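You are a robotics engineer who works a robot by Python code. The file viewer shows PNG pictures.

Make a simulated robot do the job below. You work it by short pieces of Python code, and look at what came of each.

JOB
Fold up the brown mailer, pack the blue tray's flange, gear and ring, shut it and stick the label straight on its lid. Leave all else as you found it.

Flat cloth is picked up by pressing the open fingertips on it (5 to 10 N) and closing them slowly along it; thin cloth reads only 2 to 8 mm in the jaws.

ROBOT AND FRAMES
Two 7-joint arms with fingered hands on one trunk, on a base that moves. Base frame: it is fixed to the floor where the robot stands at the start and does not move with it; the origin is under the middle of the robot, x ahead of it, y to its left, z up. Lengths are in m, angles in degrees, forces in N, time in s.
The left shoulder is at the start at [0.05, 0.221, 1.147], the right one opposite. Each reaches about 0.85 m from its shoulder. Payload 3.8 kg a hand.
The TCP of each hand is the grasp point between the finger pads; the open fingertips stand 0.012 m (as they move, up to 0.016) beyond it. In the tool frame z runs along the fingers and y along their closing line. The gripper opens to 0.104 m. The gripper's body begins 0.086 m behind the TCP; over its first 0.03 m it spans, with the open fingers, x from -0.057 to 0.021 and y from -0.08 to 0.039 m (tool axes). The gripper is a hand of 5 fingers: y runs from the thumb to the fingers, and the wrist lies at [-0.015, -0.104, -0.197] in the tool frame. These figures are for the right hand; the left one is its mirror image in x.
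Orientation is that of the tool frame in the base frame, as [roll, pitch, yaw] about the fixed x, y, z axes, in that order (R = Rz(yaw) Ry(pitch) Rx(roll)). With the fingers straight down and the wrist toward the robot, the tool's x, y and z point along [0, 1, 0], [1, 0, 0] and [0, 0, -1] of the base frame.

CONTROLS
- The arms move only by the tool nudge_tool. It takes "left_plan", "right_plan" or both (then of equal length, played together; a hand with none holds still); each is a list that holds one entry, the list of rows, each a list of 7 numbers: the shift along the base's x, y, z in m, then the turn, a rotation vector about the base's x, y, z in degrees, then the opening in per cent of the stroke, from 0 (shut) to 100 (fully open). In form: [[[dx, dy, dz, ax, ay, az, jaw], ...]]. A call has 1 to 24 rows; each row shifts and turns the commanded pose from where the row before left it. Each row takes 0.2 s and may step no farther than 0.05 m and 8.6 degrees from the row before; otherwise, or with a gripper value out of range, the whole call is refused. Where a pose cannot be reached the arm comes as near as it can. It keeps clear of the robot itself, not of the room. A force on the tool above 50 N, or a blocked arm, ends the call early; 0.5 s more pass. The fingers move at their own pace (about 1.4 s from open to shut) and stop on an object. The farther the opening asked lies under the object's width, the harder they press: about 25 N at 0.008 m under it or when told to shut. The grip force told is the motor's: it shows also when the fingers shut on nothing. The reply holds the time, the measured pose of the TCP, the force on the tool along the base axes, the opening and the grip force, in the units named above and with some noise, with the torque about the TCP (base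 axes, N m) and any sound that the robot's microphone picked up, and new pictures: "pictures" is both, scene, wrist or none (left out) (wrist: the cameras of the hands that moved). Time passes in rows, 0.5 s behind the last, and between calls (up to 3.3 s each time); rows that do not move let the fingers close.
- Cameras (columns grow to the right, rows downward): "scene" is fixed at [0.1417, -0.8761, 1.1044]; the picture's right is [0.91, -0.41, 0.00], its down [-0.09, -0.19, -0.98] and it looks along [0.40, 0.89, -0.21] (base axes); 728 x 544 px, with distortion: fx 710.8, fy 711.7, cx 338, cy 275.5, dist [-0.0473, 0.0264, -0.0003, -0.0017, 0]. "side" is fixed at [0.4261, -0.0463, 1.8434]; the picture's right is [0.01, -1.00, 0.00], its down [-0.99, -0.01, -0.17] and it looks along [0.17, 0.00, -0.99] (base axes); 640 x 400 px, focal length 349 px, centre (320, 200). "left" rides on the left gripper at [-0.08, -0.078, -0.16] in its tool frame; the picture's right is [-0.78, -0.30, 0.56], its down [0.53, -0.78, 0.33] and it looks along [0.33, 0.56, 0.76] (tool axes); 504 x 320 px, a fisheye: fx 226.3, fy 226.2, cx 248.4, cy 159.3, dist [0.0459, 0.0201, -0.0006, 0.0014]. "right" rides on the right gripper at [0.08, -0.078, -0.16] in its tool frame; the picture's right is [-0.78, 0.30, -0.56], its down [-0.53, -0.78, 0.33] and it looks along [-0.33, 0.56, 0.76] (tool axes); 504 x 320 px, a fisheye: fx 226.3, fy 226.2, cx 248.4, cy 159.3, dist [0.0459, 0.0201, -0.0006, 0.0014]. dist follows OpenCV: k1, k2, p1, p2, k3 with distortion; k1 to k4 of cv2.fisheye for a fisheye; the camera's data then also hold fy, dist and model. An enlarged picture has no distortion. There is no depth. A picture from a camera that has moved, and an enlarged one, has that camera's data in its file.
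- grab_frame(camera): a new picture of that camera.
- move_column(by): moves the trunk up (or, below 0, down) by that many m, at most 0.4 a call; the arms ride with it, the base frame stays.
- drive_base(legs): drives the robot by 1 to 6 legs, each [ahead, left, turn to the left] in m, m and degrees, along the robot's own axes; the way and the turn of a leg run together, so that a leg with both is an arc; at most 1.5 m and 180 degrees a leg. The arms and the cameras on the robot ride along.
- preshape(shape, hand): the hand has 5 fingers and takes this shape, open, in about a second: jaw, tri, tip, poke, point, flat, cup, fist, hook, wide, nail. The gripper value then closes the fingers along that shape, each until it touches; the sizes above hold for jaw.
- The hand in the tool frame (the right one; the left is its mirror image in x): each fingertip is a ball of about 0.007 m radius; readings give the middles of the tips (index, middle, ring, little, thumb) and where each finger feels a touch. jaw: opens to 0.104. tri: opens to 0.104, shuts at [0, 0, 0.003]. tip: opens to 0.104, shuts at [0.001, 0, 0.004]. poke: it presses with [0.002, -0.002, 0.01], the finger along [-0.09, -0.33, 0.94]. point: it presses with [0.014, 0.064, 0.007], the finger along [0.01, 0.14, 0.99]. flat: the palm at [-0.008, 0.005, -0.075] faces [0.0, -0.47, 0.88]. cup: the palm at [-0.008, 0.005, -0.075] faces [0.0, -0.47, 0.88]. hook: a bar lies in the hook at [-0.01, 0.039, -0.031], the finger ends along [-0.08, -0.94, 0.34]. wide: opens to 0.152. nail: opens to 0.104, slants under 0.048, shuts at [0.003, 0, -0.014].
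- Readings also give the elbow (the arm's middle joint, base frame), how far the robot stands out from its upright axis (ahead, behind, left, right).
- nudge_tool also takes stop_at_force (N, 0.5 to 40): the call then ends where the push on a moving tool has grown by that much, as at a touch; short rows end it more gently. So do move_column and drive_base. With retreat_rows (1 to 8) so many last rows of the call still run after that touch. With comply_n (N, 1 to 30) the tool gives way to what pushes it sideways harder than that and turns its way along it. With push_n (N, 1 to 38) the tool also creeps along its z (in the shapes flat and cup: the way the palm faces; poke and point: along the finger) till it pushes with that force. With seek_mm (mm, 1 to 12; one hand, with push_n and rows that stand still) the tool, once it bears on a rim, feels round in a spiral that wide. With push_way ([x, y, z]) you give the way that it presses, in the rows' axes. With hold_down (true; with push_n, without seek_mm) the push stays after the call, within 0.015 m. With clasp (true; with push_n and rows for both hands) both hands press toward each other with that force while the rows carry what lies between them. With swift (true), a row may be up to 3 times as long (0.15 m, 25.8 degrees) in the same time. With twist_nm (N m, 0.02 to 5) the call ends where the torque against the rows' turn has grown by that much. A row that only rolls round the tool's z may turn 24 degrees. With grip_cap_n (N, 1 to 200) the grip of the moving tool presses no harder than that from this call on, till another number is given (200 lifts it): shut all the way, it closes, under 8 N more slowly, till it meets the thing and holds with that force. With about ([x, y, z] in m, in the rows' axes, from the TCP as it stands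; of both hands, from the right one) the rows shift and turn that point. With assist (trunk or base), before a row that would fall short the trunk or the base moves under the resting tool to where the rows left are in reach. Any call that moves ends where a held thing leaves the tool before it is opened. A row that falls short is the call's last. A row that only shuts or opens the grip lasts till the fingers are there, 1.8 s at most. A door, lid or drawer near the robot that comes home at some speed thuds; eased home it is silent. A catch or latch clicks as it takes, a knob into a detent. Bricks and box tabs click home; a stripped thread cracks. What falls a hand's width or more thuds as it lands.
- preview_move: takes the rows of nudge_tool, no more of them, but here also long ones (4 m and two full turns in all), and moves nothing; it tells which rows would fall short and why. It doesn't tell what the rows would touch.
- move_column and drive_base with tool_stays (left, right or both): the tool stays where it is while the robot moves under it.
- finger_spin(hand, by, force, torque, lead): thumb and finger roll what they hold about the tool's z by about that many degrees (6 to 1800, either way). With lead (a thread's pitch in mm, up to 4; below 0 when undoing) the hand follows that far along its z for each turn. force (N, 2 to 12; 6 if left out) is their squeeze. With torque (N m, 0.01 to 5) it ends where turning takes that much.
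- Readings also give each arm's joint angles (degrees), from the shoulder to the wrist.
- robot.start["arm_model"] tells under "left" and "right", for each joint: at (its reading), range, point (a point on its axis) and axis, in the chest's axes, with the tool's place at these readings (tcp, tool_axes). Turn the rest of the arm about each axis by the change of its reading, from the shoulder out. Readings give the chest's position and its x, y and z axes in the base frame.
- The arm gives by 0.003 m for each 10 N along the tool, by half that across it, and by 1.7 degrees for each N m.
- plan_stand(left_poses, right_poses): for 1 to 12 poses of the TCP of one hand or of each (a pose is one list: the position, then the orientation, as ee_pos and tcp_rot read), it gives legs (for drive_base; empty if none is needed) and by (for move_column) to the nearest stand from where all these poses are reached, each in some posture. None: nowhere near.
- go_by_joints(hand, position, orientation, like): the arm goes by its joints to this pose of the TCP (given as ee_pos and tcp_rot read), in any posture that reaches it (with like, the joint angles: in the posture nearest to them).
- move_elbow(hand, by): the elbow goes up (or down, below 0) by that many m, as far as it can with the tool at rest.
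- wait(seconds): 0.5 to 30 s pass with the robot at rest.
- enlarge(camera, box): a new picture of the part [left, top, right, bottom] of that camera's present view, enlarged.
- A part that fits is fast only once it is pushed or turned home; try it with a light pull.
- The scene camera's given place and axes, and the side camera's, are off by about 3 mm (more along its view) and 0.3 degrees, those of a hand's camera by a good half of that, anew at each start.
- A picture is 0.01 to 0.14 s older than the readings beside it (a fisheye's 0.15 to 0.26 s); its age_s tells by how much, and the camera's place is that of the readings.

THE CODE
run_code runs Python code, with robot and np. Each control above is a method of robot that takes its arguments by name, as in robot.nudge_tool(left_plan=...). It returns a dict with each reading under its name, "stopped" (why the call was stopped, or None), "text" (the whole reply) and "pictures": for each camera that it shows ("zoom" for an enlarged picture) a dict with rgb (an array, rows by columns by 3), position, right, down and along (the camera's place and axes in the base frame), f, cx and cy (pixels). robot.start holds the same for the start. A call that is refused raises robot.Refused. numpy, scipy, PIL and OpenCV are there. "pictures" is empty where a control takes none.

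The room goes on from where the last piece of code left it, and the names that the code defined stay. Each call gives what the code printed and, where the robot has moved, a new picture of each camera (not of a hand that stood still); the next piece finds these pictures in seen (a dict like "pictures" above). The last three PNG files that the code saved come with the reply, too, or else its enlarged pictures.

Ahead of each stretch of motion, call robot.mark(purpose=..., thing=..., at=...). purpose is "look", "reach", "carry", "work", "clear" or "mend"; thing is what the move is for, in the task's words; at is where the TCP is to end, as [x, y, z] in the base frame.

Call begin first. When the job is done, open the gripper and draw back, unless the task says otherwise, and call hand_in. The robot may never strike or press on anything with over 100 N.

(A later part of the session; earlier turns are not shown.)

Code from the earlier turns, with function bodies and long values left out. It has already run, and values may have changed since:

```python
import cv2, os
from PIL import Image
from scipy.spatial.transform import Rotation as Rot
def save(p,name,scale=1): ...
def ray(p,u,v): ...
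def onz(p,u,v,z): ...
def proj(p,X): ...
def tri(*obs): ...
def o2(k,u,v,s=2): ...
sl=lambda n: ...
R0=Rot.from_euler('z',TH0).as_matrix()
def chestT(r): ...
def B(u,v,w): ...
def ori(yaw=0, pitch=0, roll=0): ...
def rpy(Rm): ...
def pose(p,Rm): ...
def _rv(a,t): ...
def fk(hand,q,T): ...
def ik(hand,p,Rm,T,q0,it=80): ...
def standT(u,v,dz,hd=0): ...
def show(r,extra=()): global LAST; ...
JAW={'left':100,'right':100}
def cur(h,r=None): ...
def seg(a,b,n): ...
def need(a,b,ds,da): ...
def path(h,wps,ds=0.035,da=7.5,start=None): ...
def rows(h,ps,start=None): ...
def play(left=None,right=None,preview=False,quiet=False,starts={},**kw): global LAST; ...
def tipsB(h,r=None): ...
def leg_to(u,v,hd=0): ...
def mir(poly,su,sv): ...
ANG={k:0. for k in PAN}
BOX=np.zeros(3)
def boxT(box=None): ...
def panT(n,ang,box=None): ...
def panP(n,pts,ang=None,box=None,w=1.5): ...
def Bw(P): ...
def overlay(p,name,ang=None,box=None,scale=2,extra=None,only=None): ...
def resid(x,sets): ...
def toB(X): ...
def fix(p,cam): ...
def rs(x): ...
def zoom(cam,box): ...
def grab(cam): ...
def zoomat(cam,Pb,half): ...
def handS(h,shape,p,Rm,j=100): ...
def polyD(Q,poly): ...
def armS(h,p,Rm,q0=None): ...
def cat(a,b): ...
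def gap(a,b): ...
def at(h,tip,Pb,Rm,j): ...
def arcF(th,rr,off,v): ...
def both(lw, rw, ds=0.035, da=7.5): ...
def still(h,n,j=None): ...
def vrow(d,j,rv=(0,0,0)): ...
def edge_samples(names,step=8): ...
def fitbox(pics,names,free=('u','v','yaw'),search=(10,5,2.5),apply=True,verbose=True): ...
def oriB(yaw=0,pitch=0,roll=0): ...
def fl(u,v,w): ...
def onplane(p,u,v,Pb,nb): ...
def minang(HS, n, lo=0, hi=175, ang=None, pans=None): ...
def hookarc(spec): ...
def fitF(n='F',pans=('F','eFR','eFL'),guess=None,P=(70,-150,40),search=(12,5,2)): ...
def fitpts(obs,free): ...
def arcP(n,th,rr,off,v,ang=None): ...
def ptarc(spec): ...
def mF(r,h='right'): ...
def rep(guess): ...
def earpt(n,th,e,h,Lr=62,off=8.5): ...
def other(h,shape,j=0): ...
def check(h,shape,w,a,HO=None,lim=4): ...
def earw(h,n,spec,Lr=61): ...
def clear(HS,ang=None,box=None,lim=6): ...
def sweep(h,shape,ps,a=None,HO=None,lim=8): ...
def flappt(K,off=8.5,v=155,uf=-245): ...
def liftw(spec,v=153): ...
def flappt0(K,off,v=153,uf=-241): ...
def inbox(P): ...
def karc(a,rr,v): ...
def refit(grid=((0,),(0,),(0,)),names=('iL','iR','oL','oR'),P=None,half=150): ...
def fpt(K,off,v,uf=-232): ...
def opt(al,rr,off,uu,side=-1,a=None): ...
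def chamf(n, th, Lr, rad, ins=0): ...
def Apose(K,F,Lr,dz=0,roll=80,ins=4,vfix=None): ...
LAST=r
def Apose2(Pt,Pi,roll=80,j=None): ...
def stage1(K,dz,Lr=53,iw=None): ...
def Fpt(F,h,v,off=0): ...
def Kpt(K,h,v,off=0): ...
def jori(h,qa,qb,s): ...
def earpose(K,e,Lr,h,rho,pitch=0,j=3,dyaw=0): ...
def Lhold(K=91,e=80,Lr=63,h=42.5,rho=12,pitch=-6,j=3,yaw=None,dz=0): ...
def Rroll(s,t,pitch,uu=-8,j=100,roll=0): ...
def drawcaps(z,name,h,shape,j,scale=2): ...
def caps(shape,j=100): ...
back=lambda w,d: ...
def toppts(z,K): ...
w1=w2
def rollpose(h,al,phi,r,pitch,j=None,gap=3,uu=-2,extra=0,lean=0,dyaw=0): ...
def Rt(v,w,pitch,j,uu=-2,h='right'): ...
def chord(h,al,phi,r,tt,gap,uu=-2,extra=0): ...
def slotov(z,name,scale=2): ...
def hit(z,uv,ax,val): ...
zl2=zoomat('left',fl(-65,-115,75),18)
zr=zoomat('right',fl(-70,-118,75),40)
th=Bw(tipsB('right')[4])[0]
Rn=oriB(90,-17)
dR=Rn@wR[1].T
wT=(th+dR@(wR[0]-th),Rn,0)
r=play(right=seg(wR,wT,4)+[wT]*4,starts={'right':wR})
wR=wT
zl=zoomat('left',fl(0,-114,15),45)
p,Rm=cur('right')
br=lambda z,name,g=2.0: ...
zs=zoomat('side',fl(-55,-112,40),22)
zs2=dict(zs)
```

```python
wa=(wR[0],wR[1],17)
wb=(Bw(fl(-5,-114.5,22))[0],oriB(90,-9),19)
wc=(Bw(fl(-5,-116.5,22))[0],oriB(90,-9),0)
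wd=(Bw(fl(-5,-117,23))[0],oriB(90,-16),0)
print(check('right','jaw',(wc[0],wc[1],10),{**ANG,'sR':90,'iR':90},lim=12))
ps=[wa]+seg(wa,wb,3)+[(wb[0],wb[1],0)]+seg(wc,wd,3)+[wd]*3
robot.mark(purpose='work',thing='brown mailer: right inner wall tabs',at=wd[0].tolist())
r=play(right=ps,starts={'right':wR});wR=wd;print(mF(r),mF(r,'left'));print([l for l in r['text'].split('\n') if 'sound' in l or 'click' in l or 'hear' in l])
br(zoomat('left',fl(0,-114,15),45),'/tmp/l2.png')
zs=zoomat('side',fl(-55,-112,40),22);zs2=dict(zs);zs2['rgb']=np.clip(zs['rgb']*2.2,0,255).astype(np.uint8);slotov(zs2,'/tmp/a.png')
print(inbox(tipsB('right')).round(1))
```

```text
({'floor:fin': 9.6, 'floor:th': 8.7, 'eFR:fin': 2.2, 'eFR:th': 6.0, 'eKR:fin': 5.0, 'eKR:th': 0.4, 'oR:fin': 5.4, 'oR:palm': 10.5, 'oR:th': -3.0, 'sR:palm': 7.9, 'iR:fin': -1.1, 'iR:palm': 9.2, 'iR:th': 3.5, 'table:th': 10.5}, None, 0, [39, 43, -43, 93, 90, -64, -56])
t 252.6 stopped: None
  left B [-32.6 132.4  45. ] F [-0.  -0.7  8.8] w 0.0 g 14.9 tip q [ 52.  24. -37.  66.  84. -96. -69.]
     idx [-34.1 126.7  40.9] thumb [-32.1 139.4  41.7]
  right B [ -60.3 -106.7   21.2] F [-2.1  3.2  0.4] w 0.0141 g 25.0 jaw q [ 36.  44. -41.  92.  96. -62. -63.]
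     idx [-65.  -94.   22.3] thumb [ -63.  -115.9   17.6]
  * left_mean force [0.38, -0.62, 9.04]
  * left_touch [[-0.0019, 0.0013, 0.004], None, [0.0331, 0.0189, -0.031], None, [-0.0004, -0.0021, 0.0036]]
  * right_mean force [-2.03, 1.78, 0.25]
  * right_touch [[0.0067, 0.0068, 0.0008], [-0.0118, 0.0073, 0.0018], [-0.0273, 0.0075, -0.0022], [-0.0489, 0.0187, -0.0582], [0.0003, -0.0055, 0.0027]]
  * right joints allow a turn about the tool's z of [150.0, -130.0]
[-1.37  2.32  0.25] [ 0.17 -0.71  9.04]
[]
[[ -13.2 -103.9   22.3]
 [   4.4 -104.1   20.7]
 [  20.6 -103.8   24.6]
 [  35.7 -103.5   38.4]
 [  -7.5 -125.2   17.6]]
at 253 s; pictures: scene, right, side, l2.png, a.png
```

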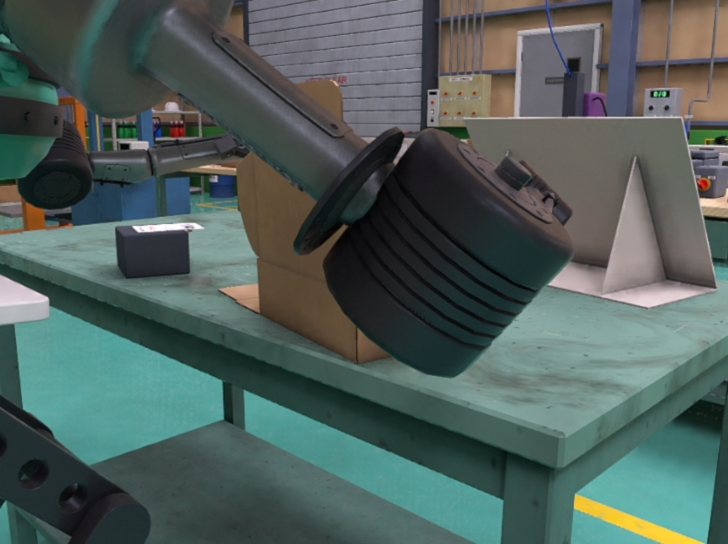

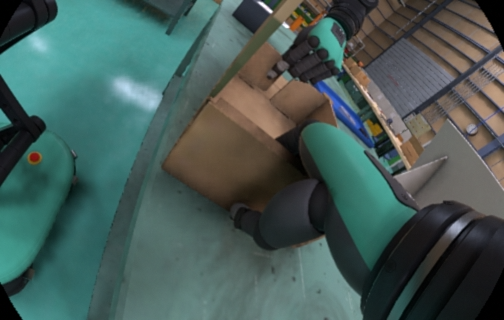

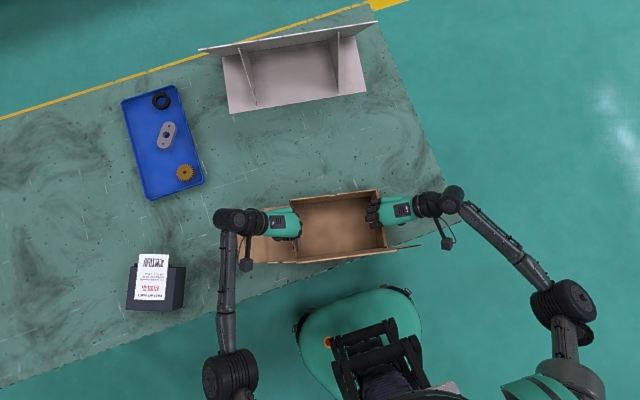

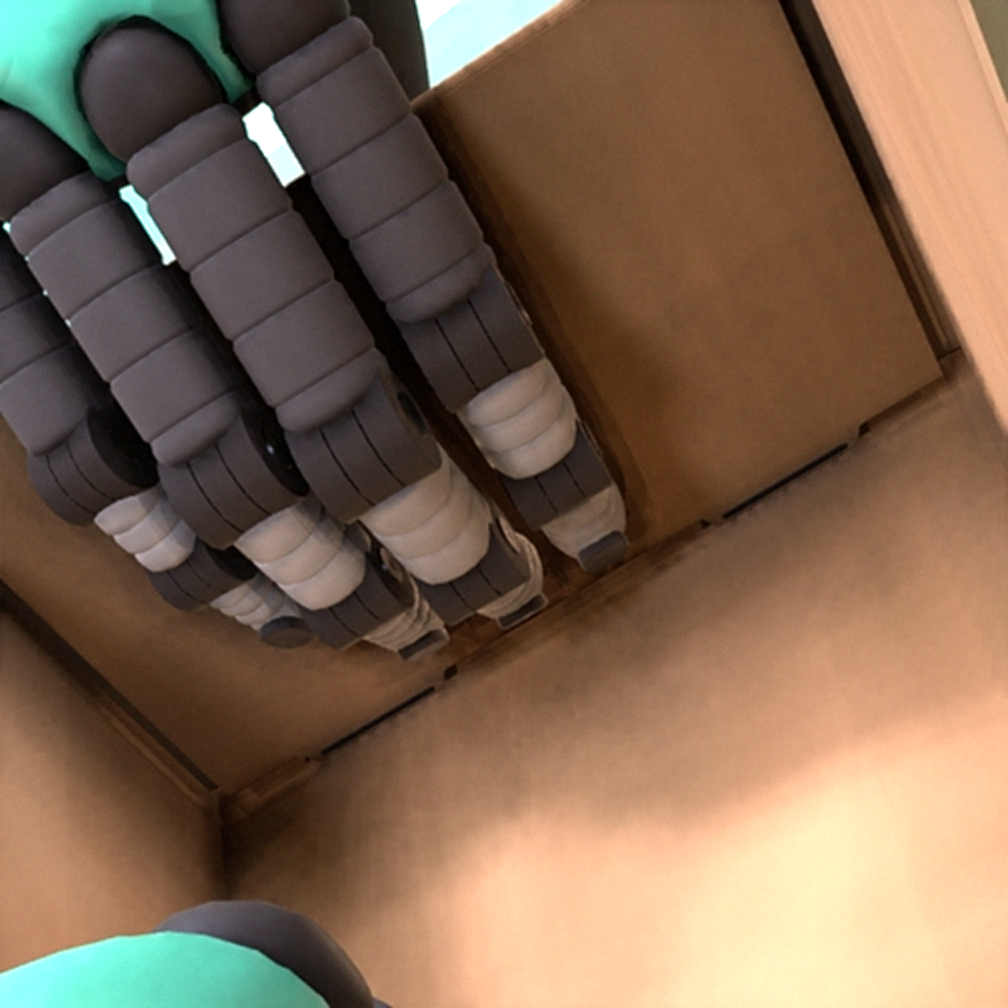

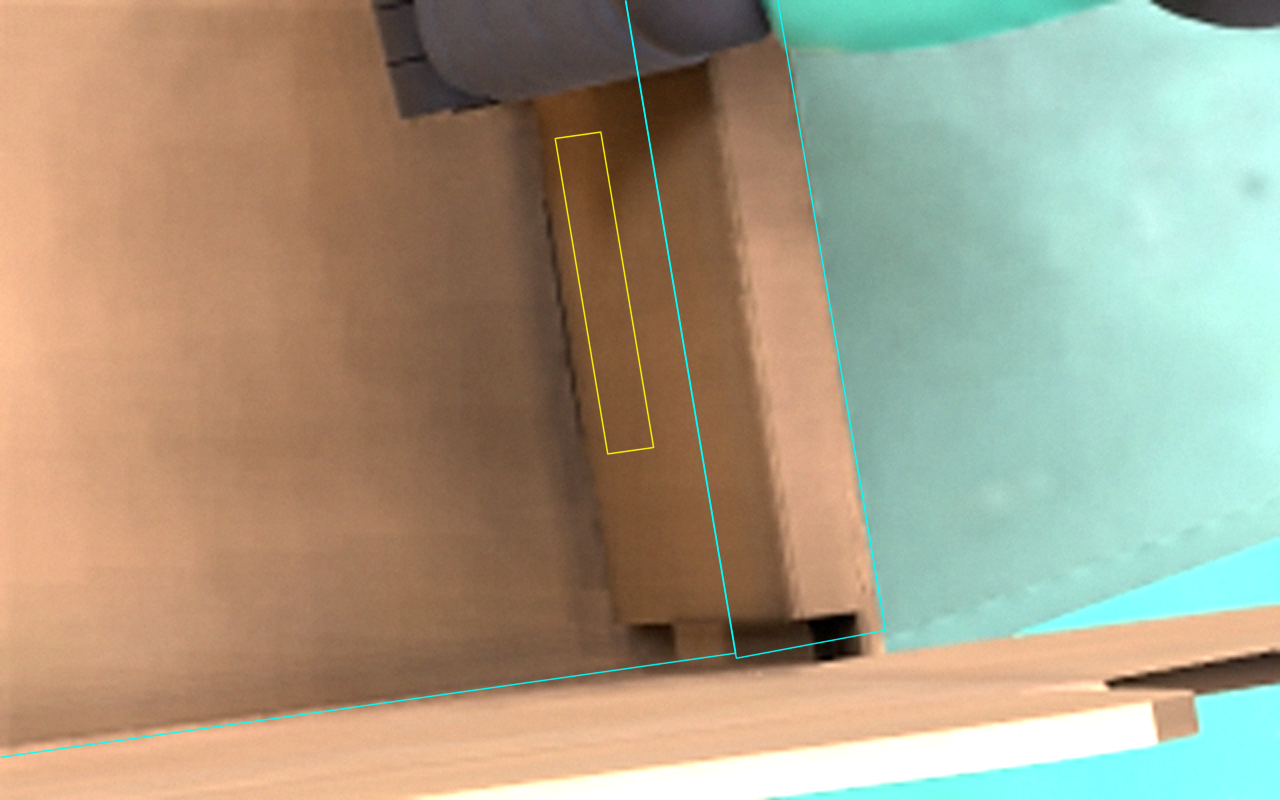

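```python
we=(Bw(fl(-5,-116,19.5))[0],oriB(90,-3),0)
robot.mark(purpose='work',thing='brown mailer: right inner wall tabs',at=we[0].tolist())
r=play(right=seg(wR,we,4)+[we]*3,starts={'right':wR});wR=we;print(mF(r),mF(r,'left'));print(r['text'][:400])
br(zoomat('left',fl(0,-114,15),45),'/tmp/l2.png')
zs=zoomat('side',fl(-55,-112,40),22);zs2=dict(zs);zs2['rgb']=np.clip(zs['rgb']*2.2,0,255).astype(np.uint8);slotov(zs2,'/tmp/a.png')
print(inbox(tipsB('right')).round(1))
```

```text
t 254.1 stopped: None
  left B [-32.7 132.   45. ] F [1.9 0.  9.1] w 0.0 g 14.8 tip q [ 52.  24. -37.  66.  84. -96. -69.]
     idx [-34.1 126.3  40.9] thumb [-32.2 138.9  41.7]
  right B [ -60.5 -108.2   19.9] F [-1.9 -2.8  4.2] w 0.0105 g 25.5 jaw q [ 42.  43. -47.  94.  85. -66. -50.]
     idx [-64.6 -96.3  19.4] thumb [ -62.5 -116.1   18.5]
  * left_mean force [1.53, -0.24, 8.77]
  * left_touch [[-0.0023, 0.0011, 0.0035], None, [0.0324, 0.0185, -0.0307], None, [0.0002, -0.0022, 0.003]]
  * right_mean force [-1.61, -3.2, 4.36]
  * right_touch [[0.0056, 0.0066, 0.0022], [-0.0119, 0.006, 0.0029], [-0.0277, 0.0053, 0.0001], [-0.0425, 0.0073, -0.0139], [0.0018, -0.0035, 0.0026]]
  * right joints allow a turn about the tool's z of [140.0, -140.0]
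[-2.53 -2.54  4.36] [ 1.38 -0.7   8.77]
time: 254.1
left_ee_pos: [0.4873, 0.0284, 0.893]
left_tcp_rot: [176.6, 10.2, 10.7]
left_contact_force: [1.8, 0.6, 9.1]
left_mean force: [1.53, -0.24, 8.77]
left_wrist_torque: [-0.01, -0.22, -0.04]
left_grip_width: 0.0
left_grasp_force: 14.8
left_shape: tip
left_fingertips: [[0.0001, 0.0056, 0.0045], [0.009, -0.0017, -0.0591], [0.0248, -0.0042, -0.0661], [0.0371, -0.005, -0.0708], [0.0002, -0.0071,
[[ -12.4 -106.1   19.4]
 [   6.4 -106.2   18.3]
 [  20.6 -106.3   22.2]
 [  35.6 -104.9   32.2]
 [  -7.  -125.2   18.5]]
at 254 s; pictures: scene, right, side, l2.png, a.png
```

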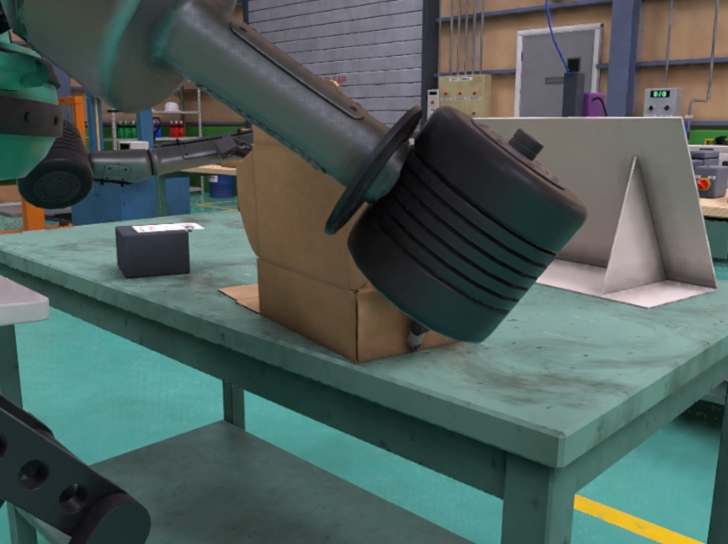

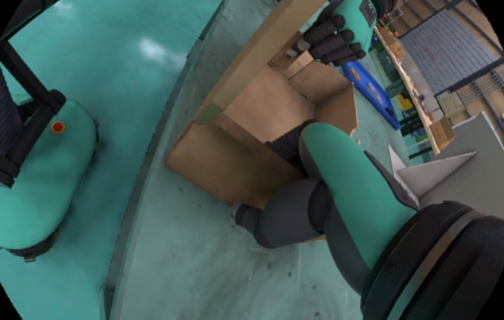

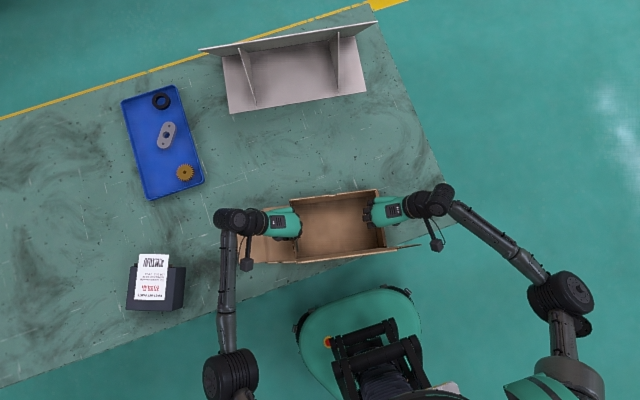

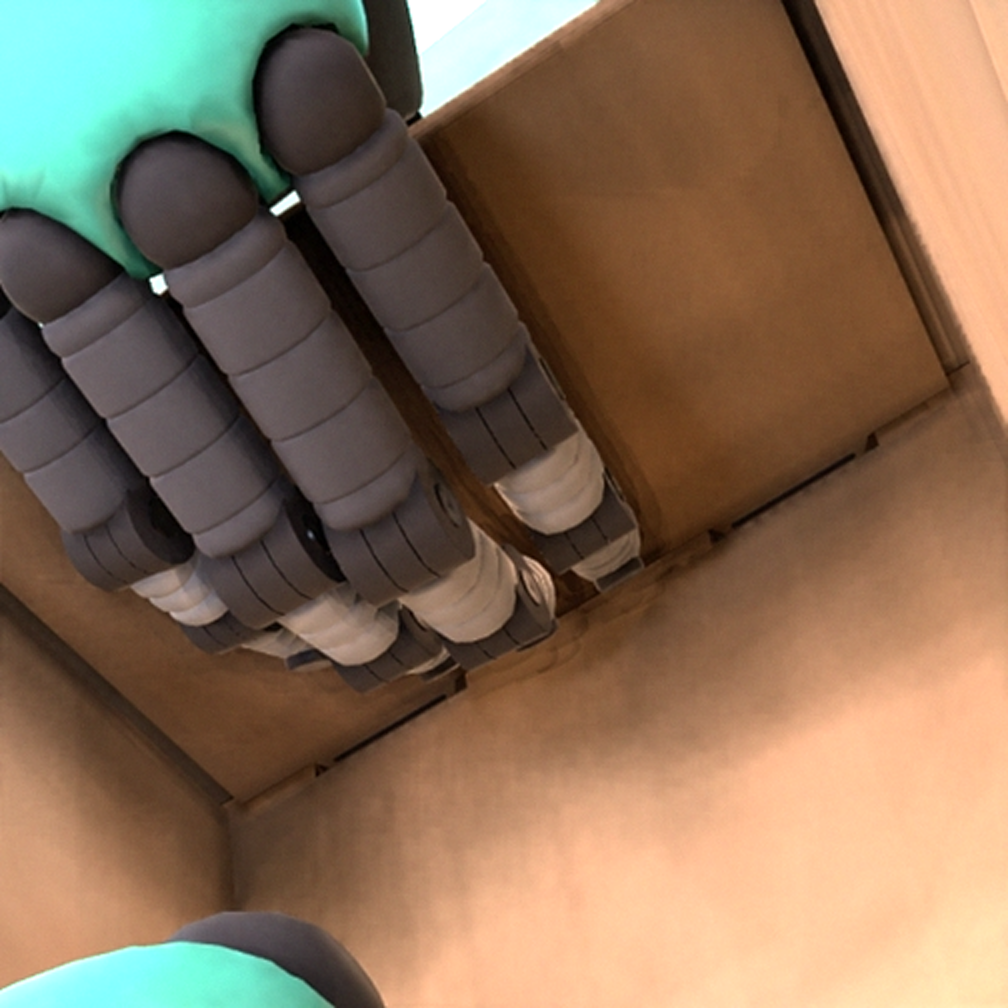

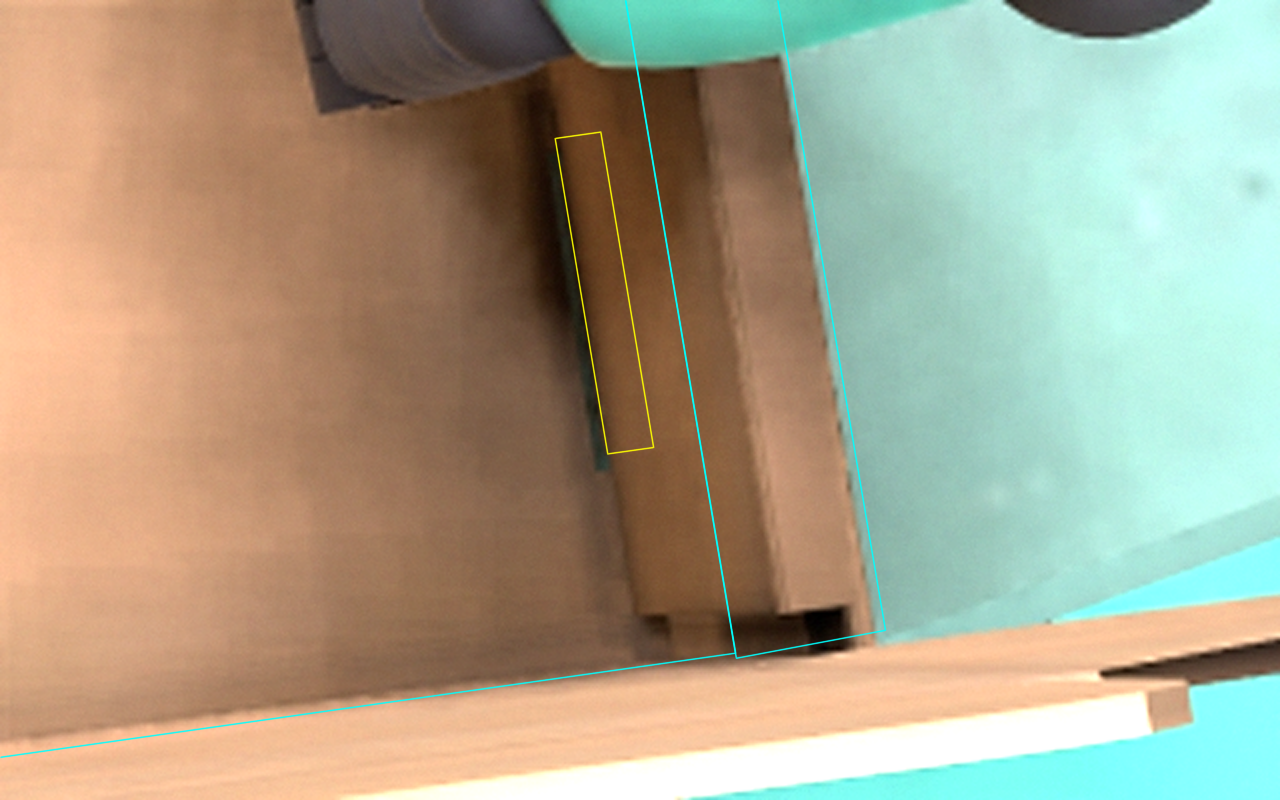

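```python
print([k for k in LAST if not k.startswith(('left','right'))]);print(LAST['text'][-350:])
br(zoomat('left',fl(-45,-113,6),16),'/tmp/b.png',2.3)
br(zoomat('left',fl(45,-113,6),16),'/tmp/c.png',2.3)
```

```text
['stopped', 'text', 'time', 'trunk travel left (down, up)', 'robot x, y, heading', 'stands out', 'chest position', 'chest axes', 'pictures']
1, -0.5711, 1.0529]
right joints allow a turn about the tool's z of: [140.0, -140.0]
trunk travel left (down, up): [-0.295, 0.162]
robot x, y, heading: [0.0494, -0.2445, 18.3]
stands out: [0.618, 0.351, 0.399, 0.484]
chest position: [0.0394, -0.2491, 1.2239]
chest axes: [[0.9479, 0.311, -0.0688], [-0.3117, 0.9502, 0.0006], [0.0656, 0.0209, 0.9976]]
at 254 s; pictures: b.png, c.png
```

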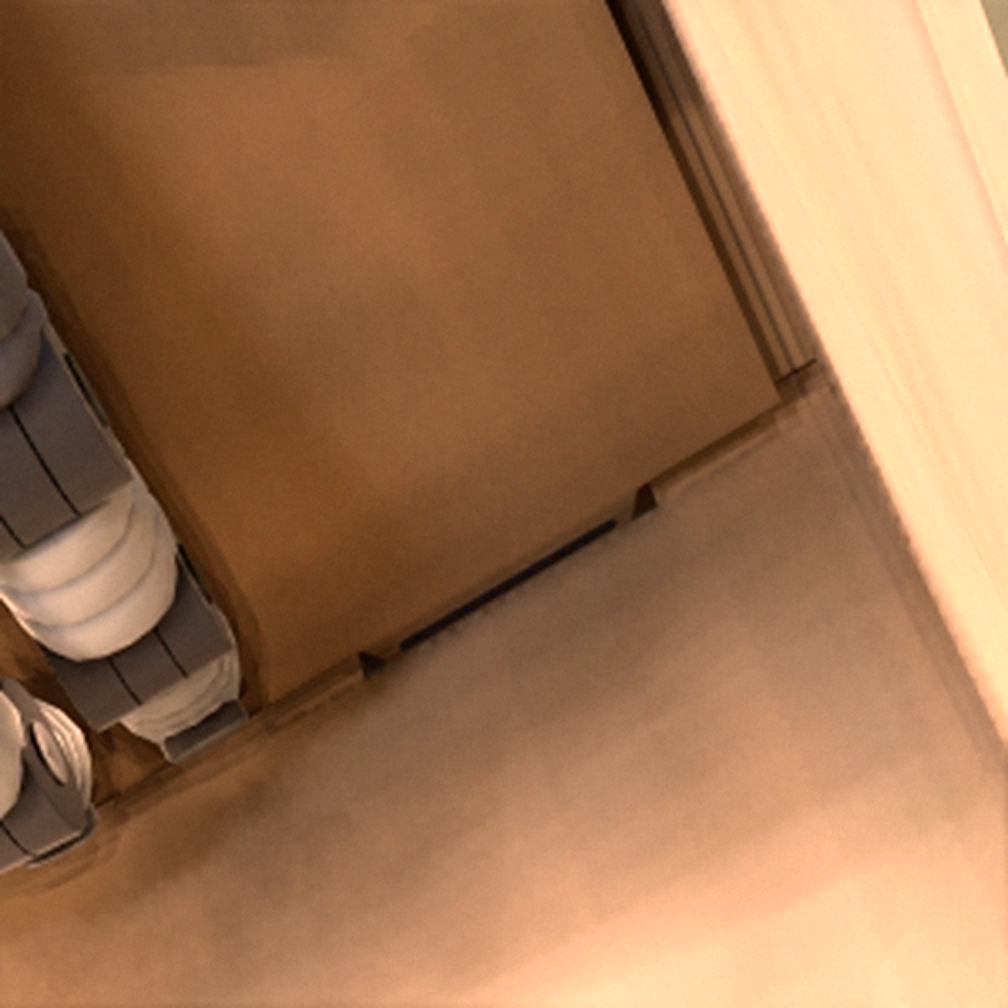

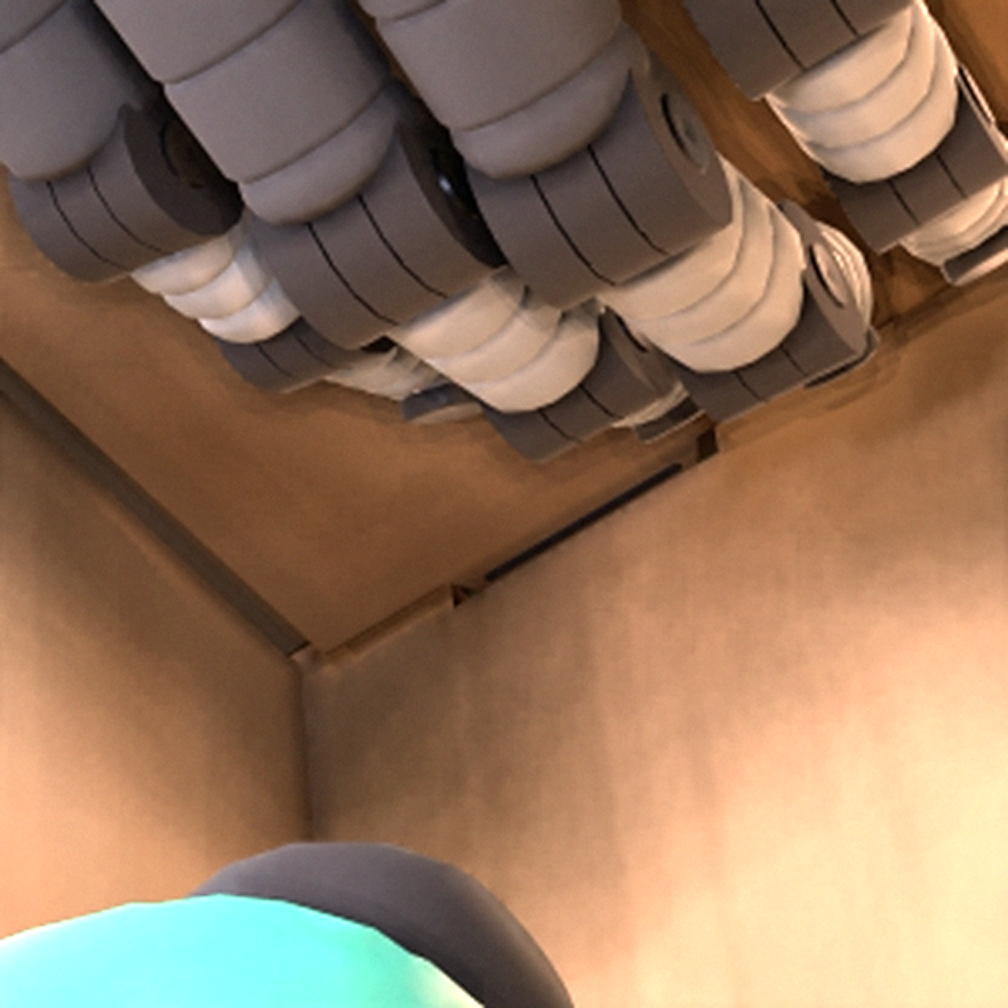

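```python
robot.mark(purpose='work',thing='brown mailer: right inner wall tabs',at=(wR[0]-[0,0,0.005]).tolist())
r=robot.nudge_tool(**still('right',7,0),push_n=26,push_way=[0,0,-1]);show(r);print(mF(r))
br(zoomat('left',fl(-45,-113,6),16),'/tmp/b.png',2.3)
br(zoomat('left',fl(0,-114,40),50),'/tmp/l2.png')
print(inbox(tipsB('right')).round(1))
```

```text
t 255.7 stopped: None
  left B [-33.1 132.3  45.1] F [ 4.1 -0.8  7.2] w 0.0 g 14.4 tip q [ 52.  24. -37.  65.  84. -96. -69.]
     idx [-34.5 126.6  41. ] thumb [-32.6 139.2  41.8]
  right B [ -60.1 -106.5   15.9] F [-5.2 -8.2 25.7] w 0.0125 g 24.7 jaw q [ 42.  42. -47.  93.  85. -66. -51.]
     idx [-64.3 -94.6  15.4] thumb [ -62.5 -113.9   15.5]
  * left_mean force [4.43, 0.72, 7.31]
  * left_touch [[-0.0019, 0.001, 0.0039], None, [0.0329, 0.0192, -0.03], None, [0.0002, -0.0015, 0.003]]
  * right_mean force [-4.0, -6.59, 20.06]
  * right_touch [[0.0052, 0.0063, 0.0013], [-0.0124, 0.0052, 0.0027], [-0.0275, 0.0064, -0.0012], [-0.0415, 0.0071, -0.0129], [0.0008, -0.0024, 0.0008]]
  * right joints allow a turn about the tool's z of [160.0, -140.0]
  * heard click, click
[-5.85 -5.02 20.06]
[[ -12.4 -104.4   15.4]
 [   6.4 -104.4   14.4]
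 [  20.6 -104.5   18.4]
 [  35.5 -103.1   28.6]
 [  -7.4 -123.1   15.5]]
at 256 s; pictures: scene, right, side, b.png, l2.png
```

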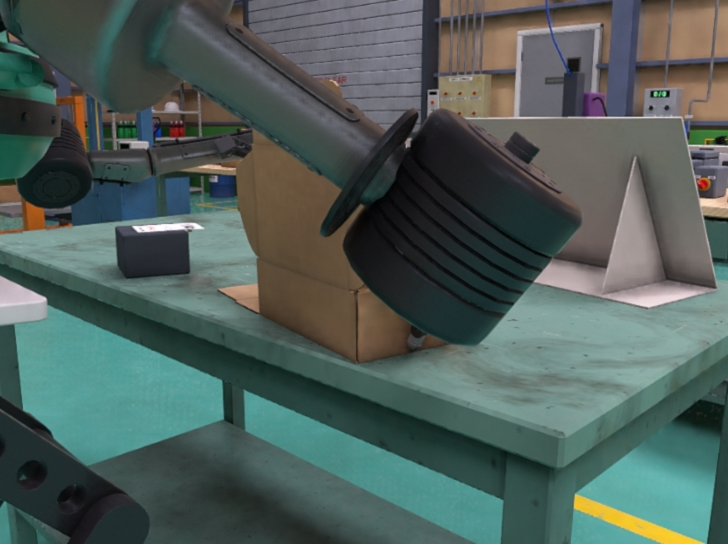

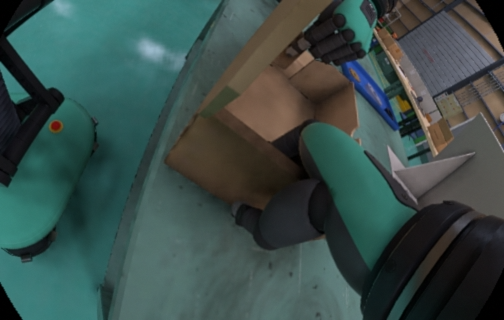

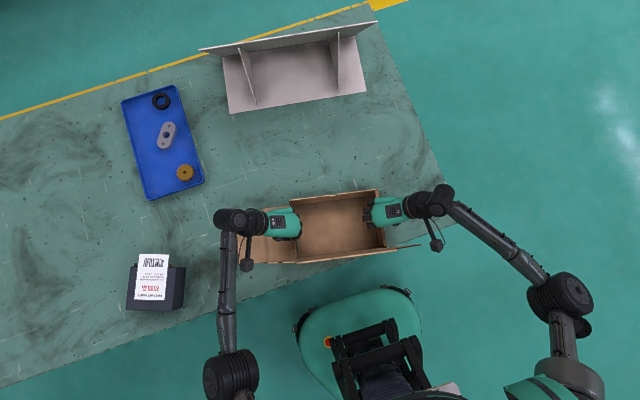

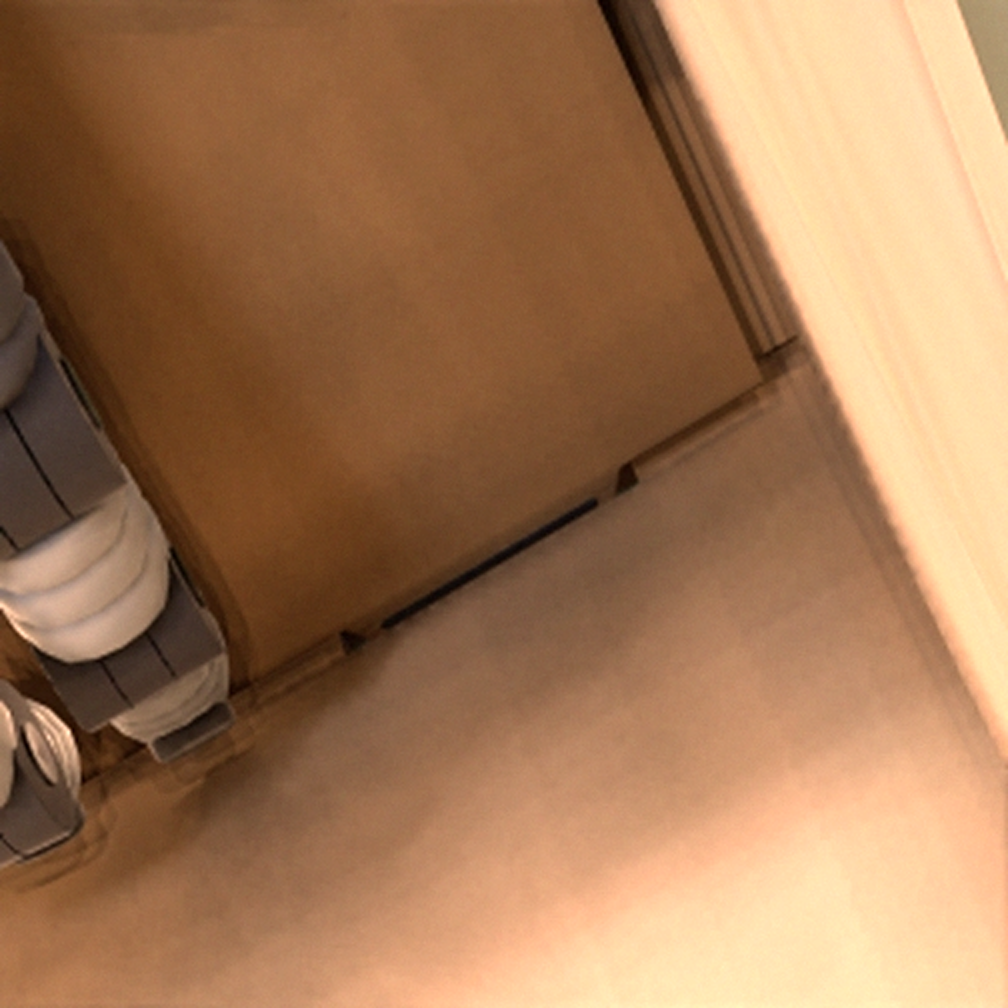

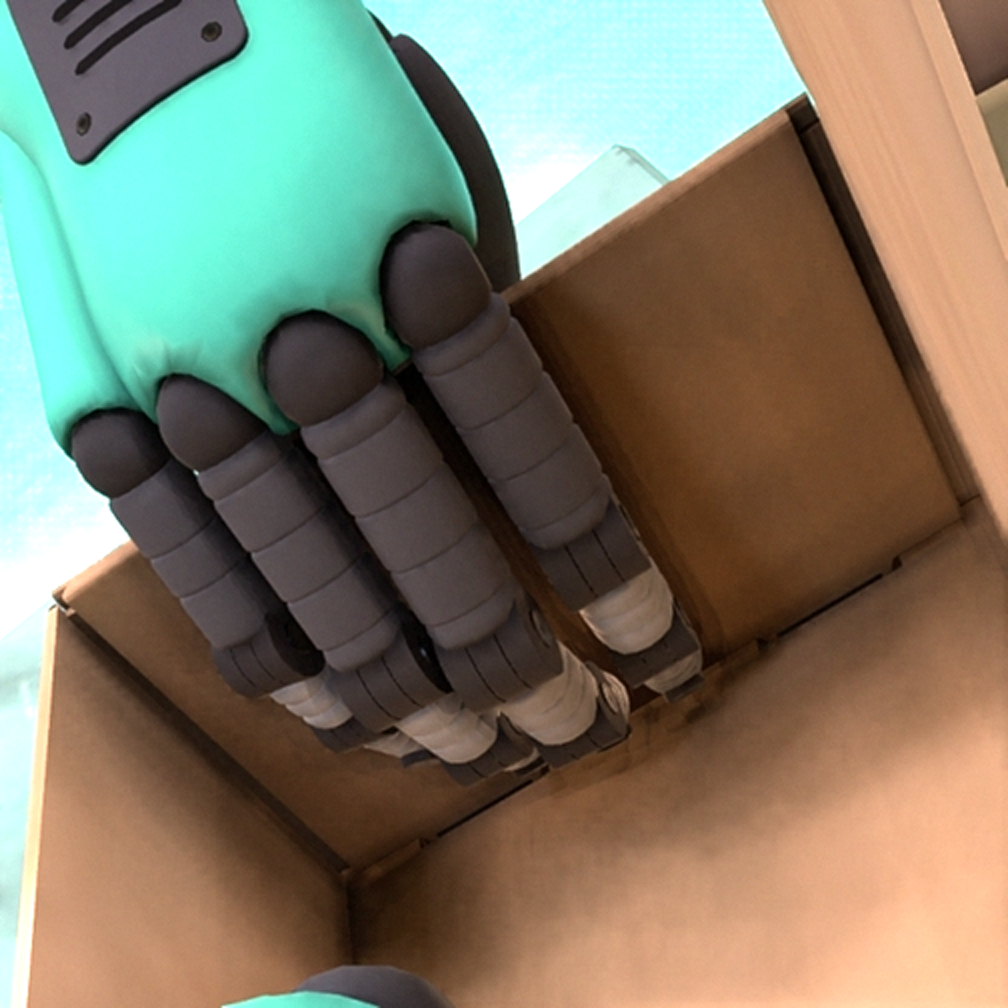

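```python
pl,Rl=cur('left')
Lw=[(w1[0]+[0,0,0.007],w1[1],28,2),(w1[0]+[0,0,0.055],w1[1],35),(Bw(fl(-5,215,135))[0],oriB(-88,-20,0),50)]
Lp=path('left',Lw,start=w1,ds=0.03)
wR0=(wR[0]-[0,0,0.015],wR[1],0);wR1=(wR[0]+R0@(fl(0,0,-3.5)-fl(0,0,0))/1000,wR[1],0)
sweep('left','tip',Lp[3:],{**ANG,'eKL':83,'eFL':85},lim=10)
robot.mark(purpose='clear',thing='brown mailer: left ears',at=Lp[-1][0].tolist())
r=play(left=Lp,right=seg(wR0,wR1,2),starts={'left':w1,'right':wR0},quiet=True,grip_cap_n=200);wR=wR1;w1=Lp[-1]
r=robot.preshape(shape='jaw',hand='left');JAW['left']=100;show(r)
ANG.update(F=85,K=85,eKL=83,eFL=85,sR=87,iR=93)
z=zoomat('side',fl(0,40,50),130)
fitbox([z],['floor','F','oL','iL','fL','fR','tuck'],free=('u','v','yaw','F','K'),search=(6,3,2));overlay(z,'/tmp/s.png',scale=2)
overlay(grab('left'),'/tmp/l.png',scale=2)
```

```text
rows 5 near {} gap (999,) ikerr 0 q [  54.   32.  -23.   60.   97. -102.  -82.]
t 259.3 stopped: None
  left B [ -6.4 219.9 134.9] F [-0.1  0.3 -0.5] w 0.0996 g 0.1 jaw q [  52.   32.  -21.   63.   97. -102.  -81.]
     idx [-19.1 167.5 149.4] thumb [  1.  273.9 113. ]
  right B [ -59.7 -107.    18. ] F [-1.5  0.5  6.5] w 0.0109 g 24.6 jaw q [ 42.  42. -47.  93.  85. -66. -51.]
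     idx [-62.9 -94.7  17.1] thumb [ -62.1 -113.4   17.3]
  * right_touch [[0.0046, 0.0074, 0.002], [-0.0124, 0.0069, 0.003], [-0.0266, 0.0064, -0.0014], [-0.0421, 0.0074, -0.0134], [0.0008, -0.0023, 0.001]]
fit {'u': -30.16, 'v': 9.84, 'yaw': -10.96, 'F': 89.06, 'K': 86.44} n [100] med 0.28
at 259 s; pictures: scene, left, side, s.png, l.png
```

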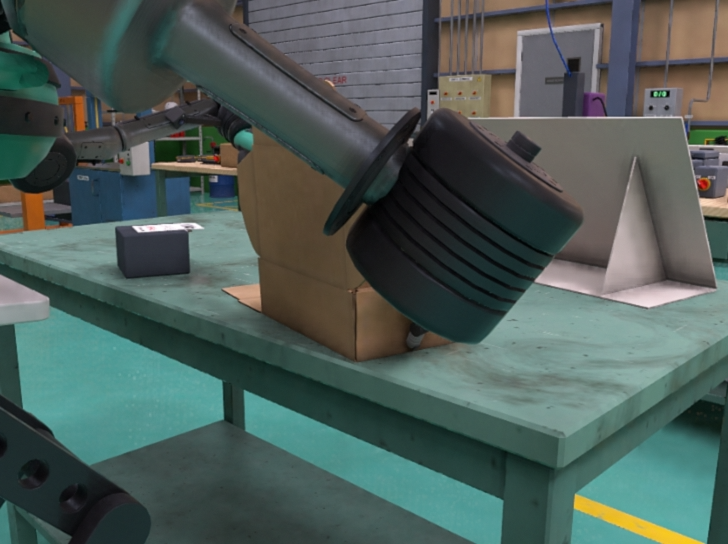

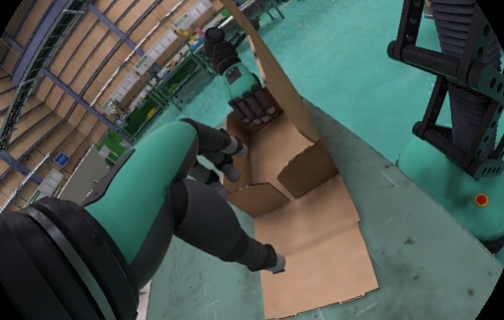

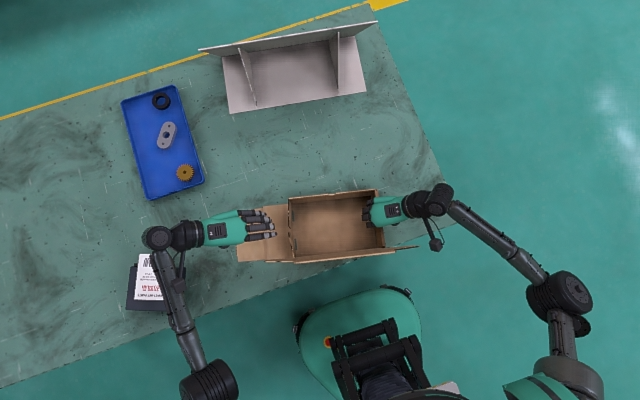

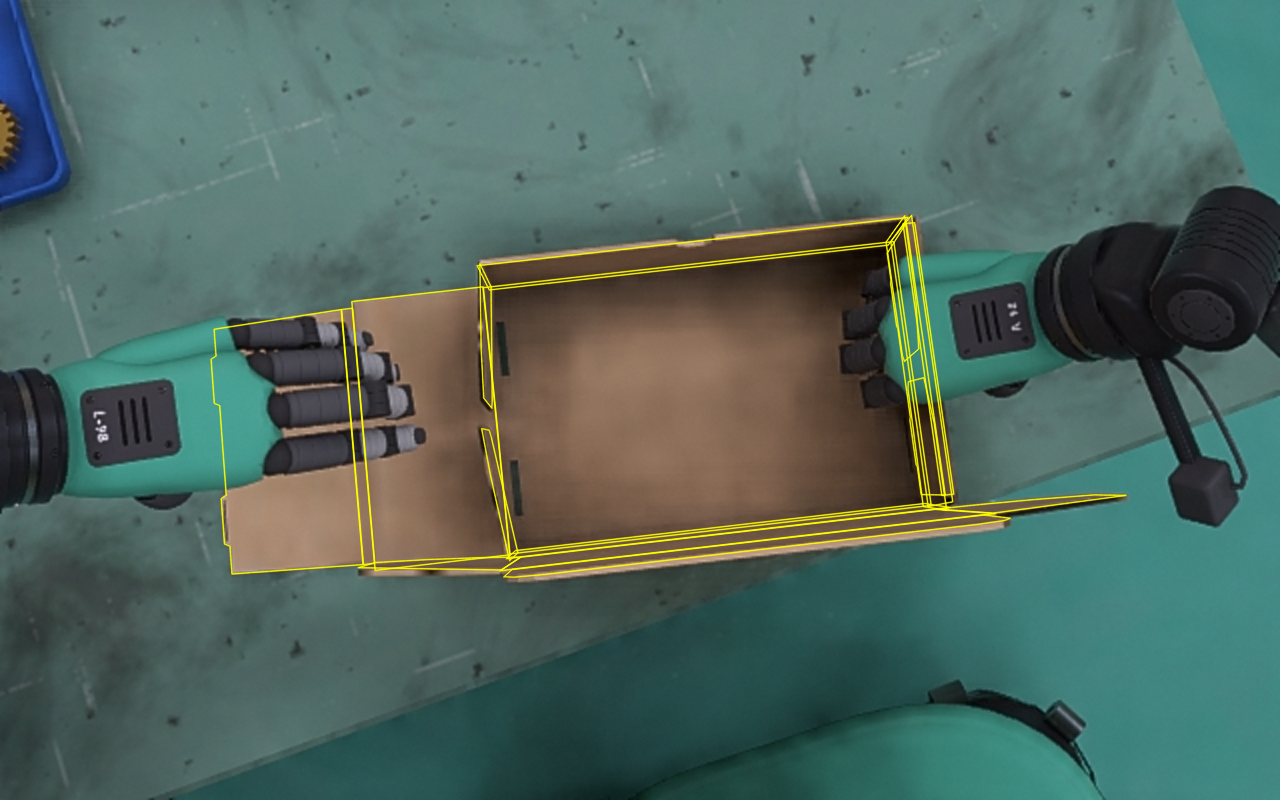

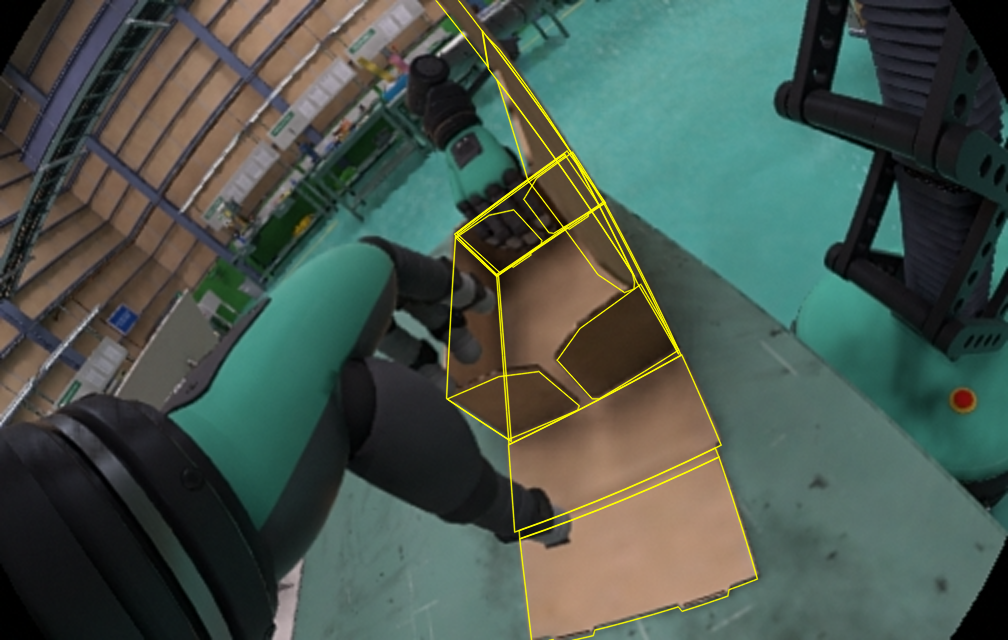

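```python
if '_boxT0' not in globals(): _boxT0=boxT
TILT=[0.0]
def boxT(box=None):
    T=_boxT0(box)
    if TILT[0]:
        Rm=Rot.from_euler('x',TILT[0],degrees=True).as_matrix();M=np.eye(4);M[:3,:3]=Rm;h=np.array([0,-123,0.]);M[:3,3]=h-Rm@h;T=T@M
    return T
def attach(w):
    T=boxT();return (inbox(toB(w[0]))[0],T[:3,:3].T@R0.T@w[1],w[2])
def placed(rel,slack=0):
    T=boxT();return (Bw(T[:3,:3]@rel[0]+T[:3,3])[0],R0@T[:3,:3]@rel[1]@Rot.from_euler('x',-slack,degrees=True).as_matrix(),rel[2])
bA=BOX.copy();bT=np.array([-36,-32,2.]);TILT[0]=0
relR=attach((wR[0]+[0,0,0.0025],wR[1],0));print(relR[0])
Rp=[];St=[]
for s,t,sl in ((.15,0,0),(.35,1,2),(.55,2,4),(.75,4,5),(.9,7,6),(1,11,6),(1,15,6),(1,18,6),(1,21,6)):
    BOX[:]=bA+(bT-bA)*s;TILT[0]=t;Rp.append(placed(relR,sl));St.append((BOX.copy(),t))
tip=panP('iL',[(0,283)])[0];print('tip',tip)
TILT[0]=0
Lwait=Rt(288,112,-36,100,h='left');Lin=Rt(240,116,-36,100,h='left')
Lp=path('left',[Rt(262,150,-30,100,h='left')+(4,),Lwait+(3,)],start=w1);Lp+=[Lwait]*2
qL=qR=None
for wl,wr,(b,t) in zip(Lp+[Lin],Rp+[Rp[-1]],St+[St[-1]]):
    BOX[:]=b;TILT[0]=t
    A,qL,e=armS('left',*wl[:2],qL);A2,qR,e2=armS('right',*wr[:2],qR)
    print(t,clear(cat(handS('left','jaw',*wl),A),lim=35),round(e*1000),qL.round().astype(int).tolist(),'| R',{k:v for k,v in clear(cat(handS('right','jaw',wr[0],wr[1],10),A2),lim=14).items() if k[0] in 'tfl' and k[:3]!='flo'},round(e2*1000),qR.round().astype(int).tolist())
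BOX[:]=bA;TILT[0]=0
```

```text
[  -6.029  -120.4662   18.5   ]
tip [-44.9167 223.3405 146.8978]
0 {} 0 [49, 34, -18, 64, 99, -102, -81] | R {'table:fin': 7.8, 'table:th': 8.2} 0 [43, 42, -47, 91, 86, -68, -54]
1 {} 0 [44, 37, -15, 67, 102, -100, -80] | R {'table:fin': 8.5, 'table:th': 7.6} 0 [43, 42, -45, 88, 91, -69, -61]
2 {} 0 [40, 39, -11, 70, 105, -99, -80] | R {'table:fin': 9.2, 'table:th': 7.1} 0 [42, 42, -44, 84, 96, -71, -68]
4 {} 0 [35, 41, -8, 72, 108, -99, -81] | R {'table:fin': 9.9, 'table:th': 6.5} 0 [43, 41, -42, 79, 100, -74, -75]
7 {} 0 [35, 40, -7, 68, 109, -100, -84] | R {'table:fin': 10.8, 'table:th': 5.8} 0 [43, 40, -41, 74, 104, -77, -81]
11 {} 0 [35, 39, -7, 63, 109, -101, -88] | R {'table:fin': 11.6, 'table:th': 5.1} 0 [43, 38, -39, 70, 107, -79, -86]
15 {'iL:fin': 15.6, 'disp:wrist': 33.7, 'label:wrist': 33.7} 0 [36, 39, -7, 58, 110, -102, -92] | R {'table:fin': 12.4, 'table:th': 4.2} 0 [42, 38, -37, 67, 110, -81, -89]
18 {'iL:fin': 22.5, 'disp:wrist': 33.7, 'label:wrist': 33.7} 0 [36, 39, -7, 58, 110, -102, -92] | R {'table:fin': 12.9, 'table:th': 3.6} 0 [41, 37, -36, 65, 113, -82, -92]
21 {'disp:wrist': 33.7, 'label:wrist': 33.7} 0 [36, 39, -7, 58, 110, -102, -92] | R {'table:fin': 13.4, 'table:th': 2.9} 0 [41, 36, -35, 62, 115, -83, -94]
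21 {'iL:fin': -0.3} 0 [32, 36, -8, 67, 109, -97, -87] | R {'table:fin': 13.4, 'table:th': 2.9} 0 [41, 36, -35, 62, 115, -83, -94]
at 259 s; pictures: none, as the robot has not moved
```

```python
Rp=[(w[0]+[0,0,0.001+0.005*t/21],w[1],0) for w,(b,t) in zip(Rp,St)]
robot.mark(purpose='work',thing='brown mailer: tip it to get under the left side wall',at=Rp[-1][0].tolist())
r=play(left=Lp,right=Rp,starts={'left':w1,'right':wR});wR=Rp[-1];w1=Lp[-1]
BOX[:]=bT;TILT[0]=21
z=zoomat('side',fl(0,40,50),140);overlay(z,'/tmp/s.png',scale=2)
pl_=grab('left');overlay(pl_,'/tmp/l.png',scale=2);overlay(grab('right'),'/tmp/r.png',scale=2)
```

```text
t 262.2 stopped: None
  left B [-52.7 305.6  77. ] F [-0.3 -1.   0.1] w 0.0971 g 0.1 jaw q [  34.   39.   -7.   59.  110. -102.  -92.]
     idx [-57.2 255.2 108.8] thumb [-54.3 352.   41. ]
  right B [ -39.1 -158.2   23.2] F [ 0.2 -0.8  0.2] w 0.0103 g 25.4 jaw q [ 40.  37. -34.  65. 114. -83. -92.]
     idx [ -46.6 -145.4   26.7] thumb [ -40.8 -163.1   21.6]
  * right_touch [[0.007, 0.0099, 0.0019], [-0.0105, 0.0073, 0.003], [-0.0256, 0.0047, -0.002], None, [0.001, -0.0003, 0.0003]]
  * left joints allow a turn about the tool's z of [70.0, -260.0]
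  * right joints allow a turn about the tool's z of [70.0, -90.0]
at 263 s; pictures: scene, right, left, side, s.png, l.png, r.png
```

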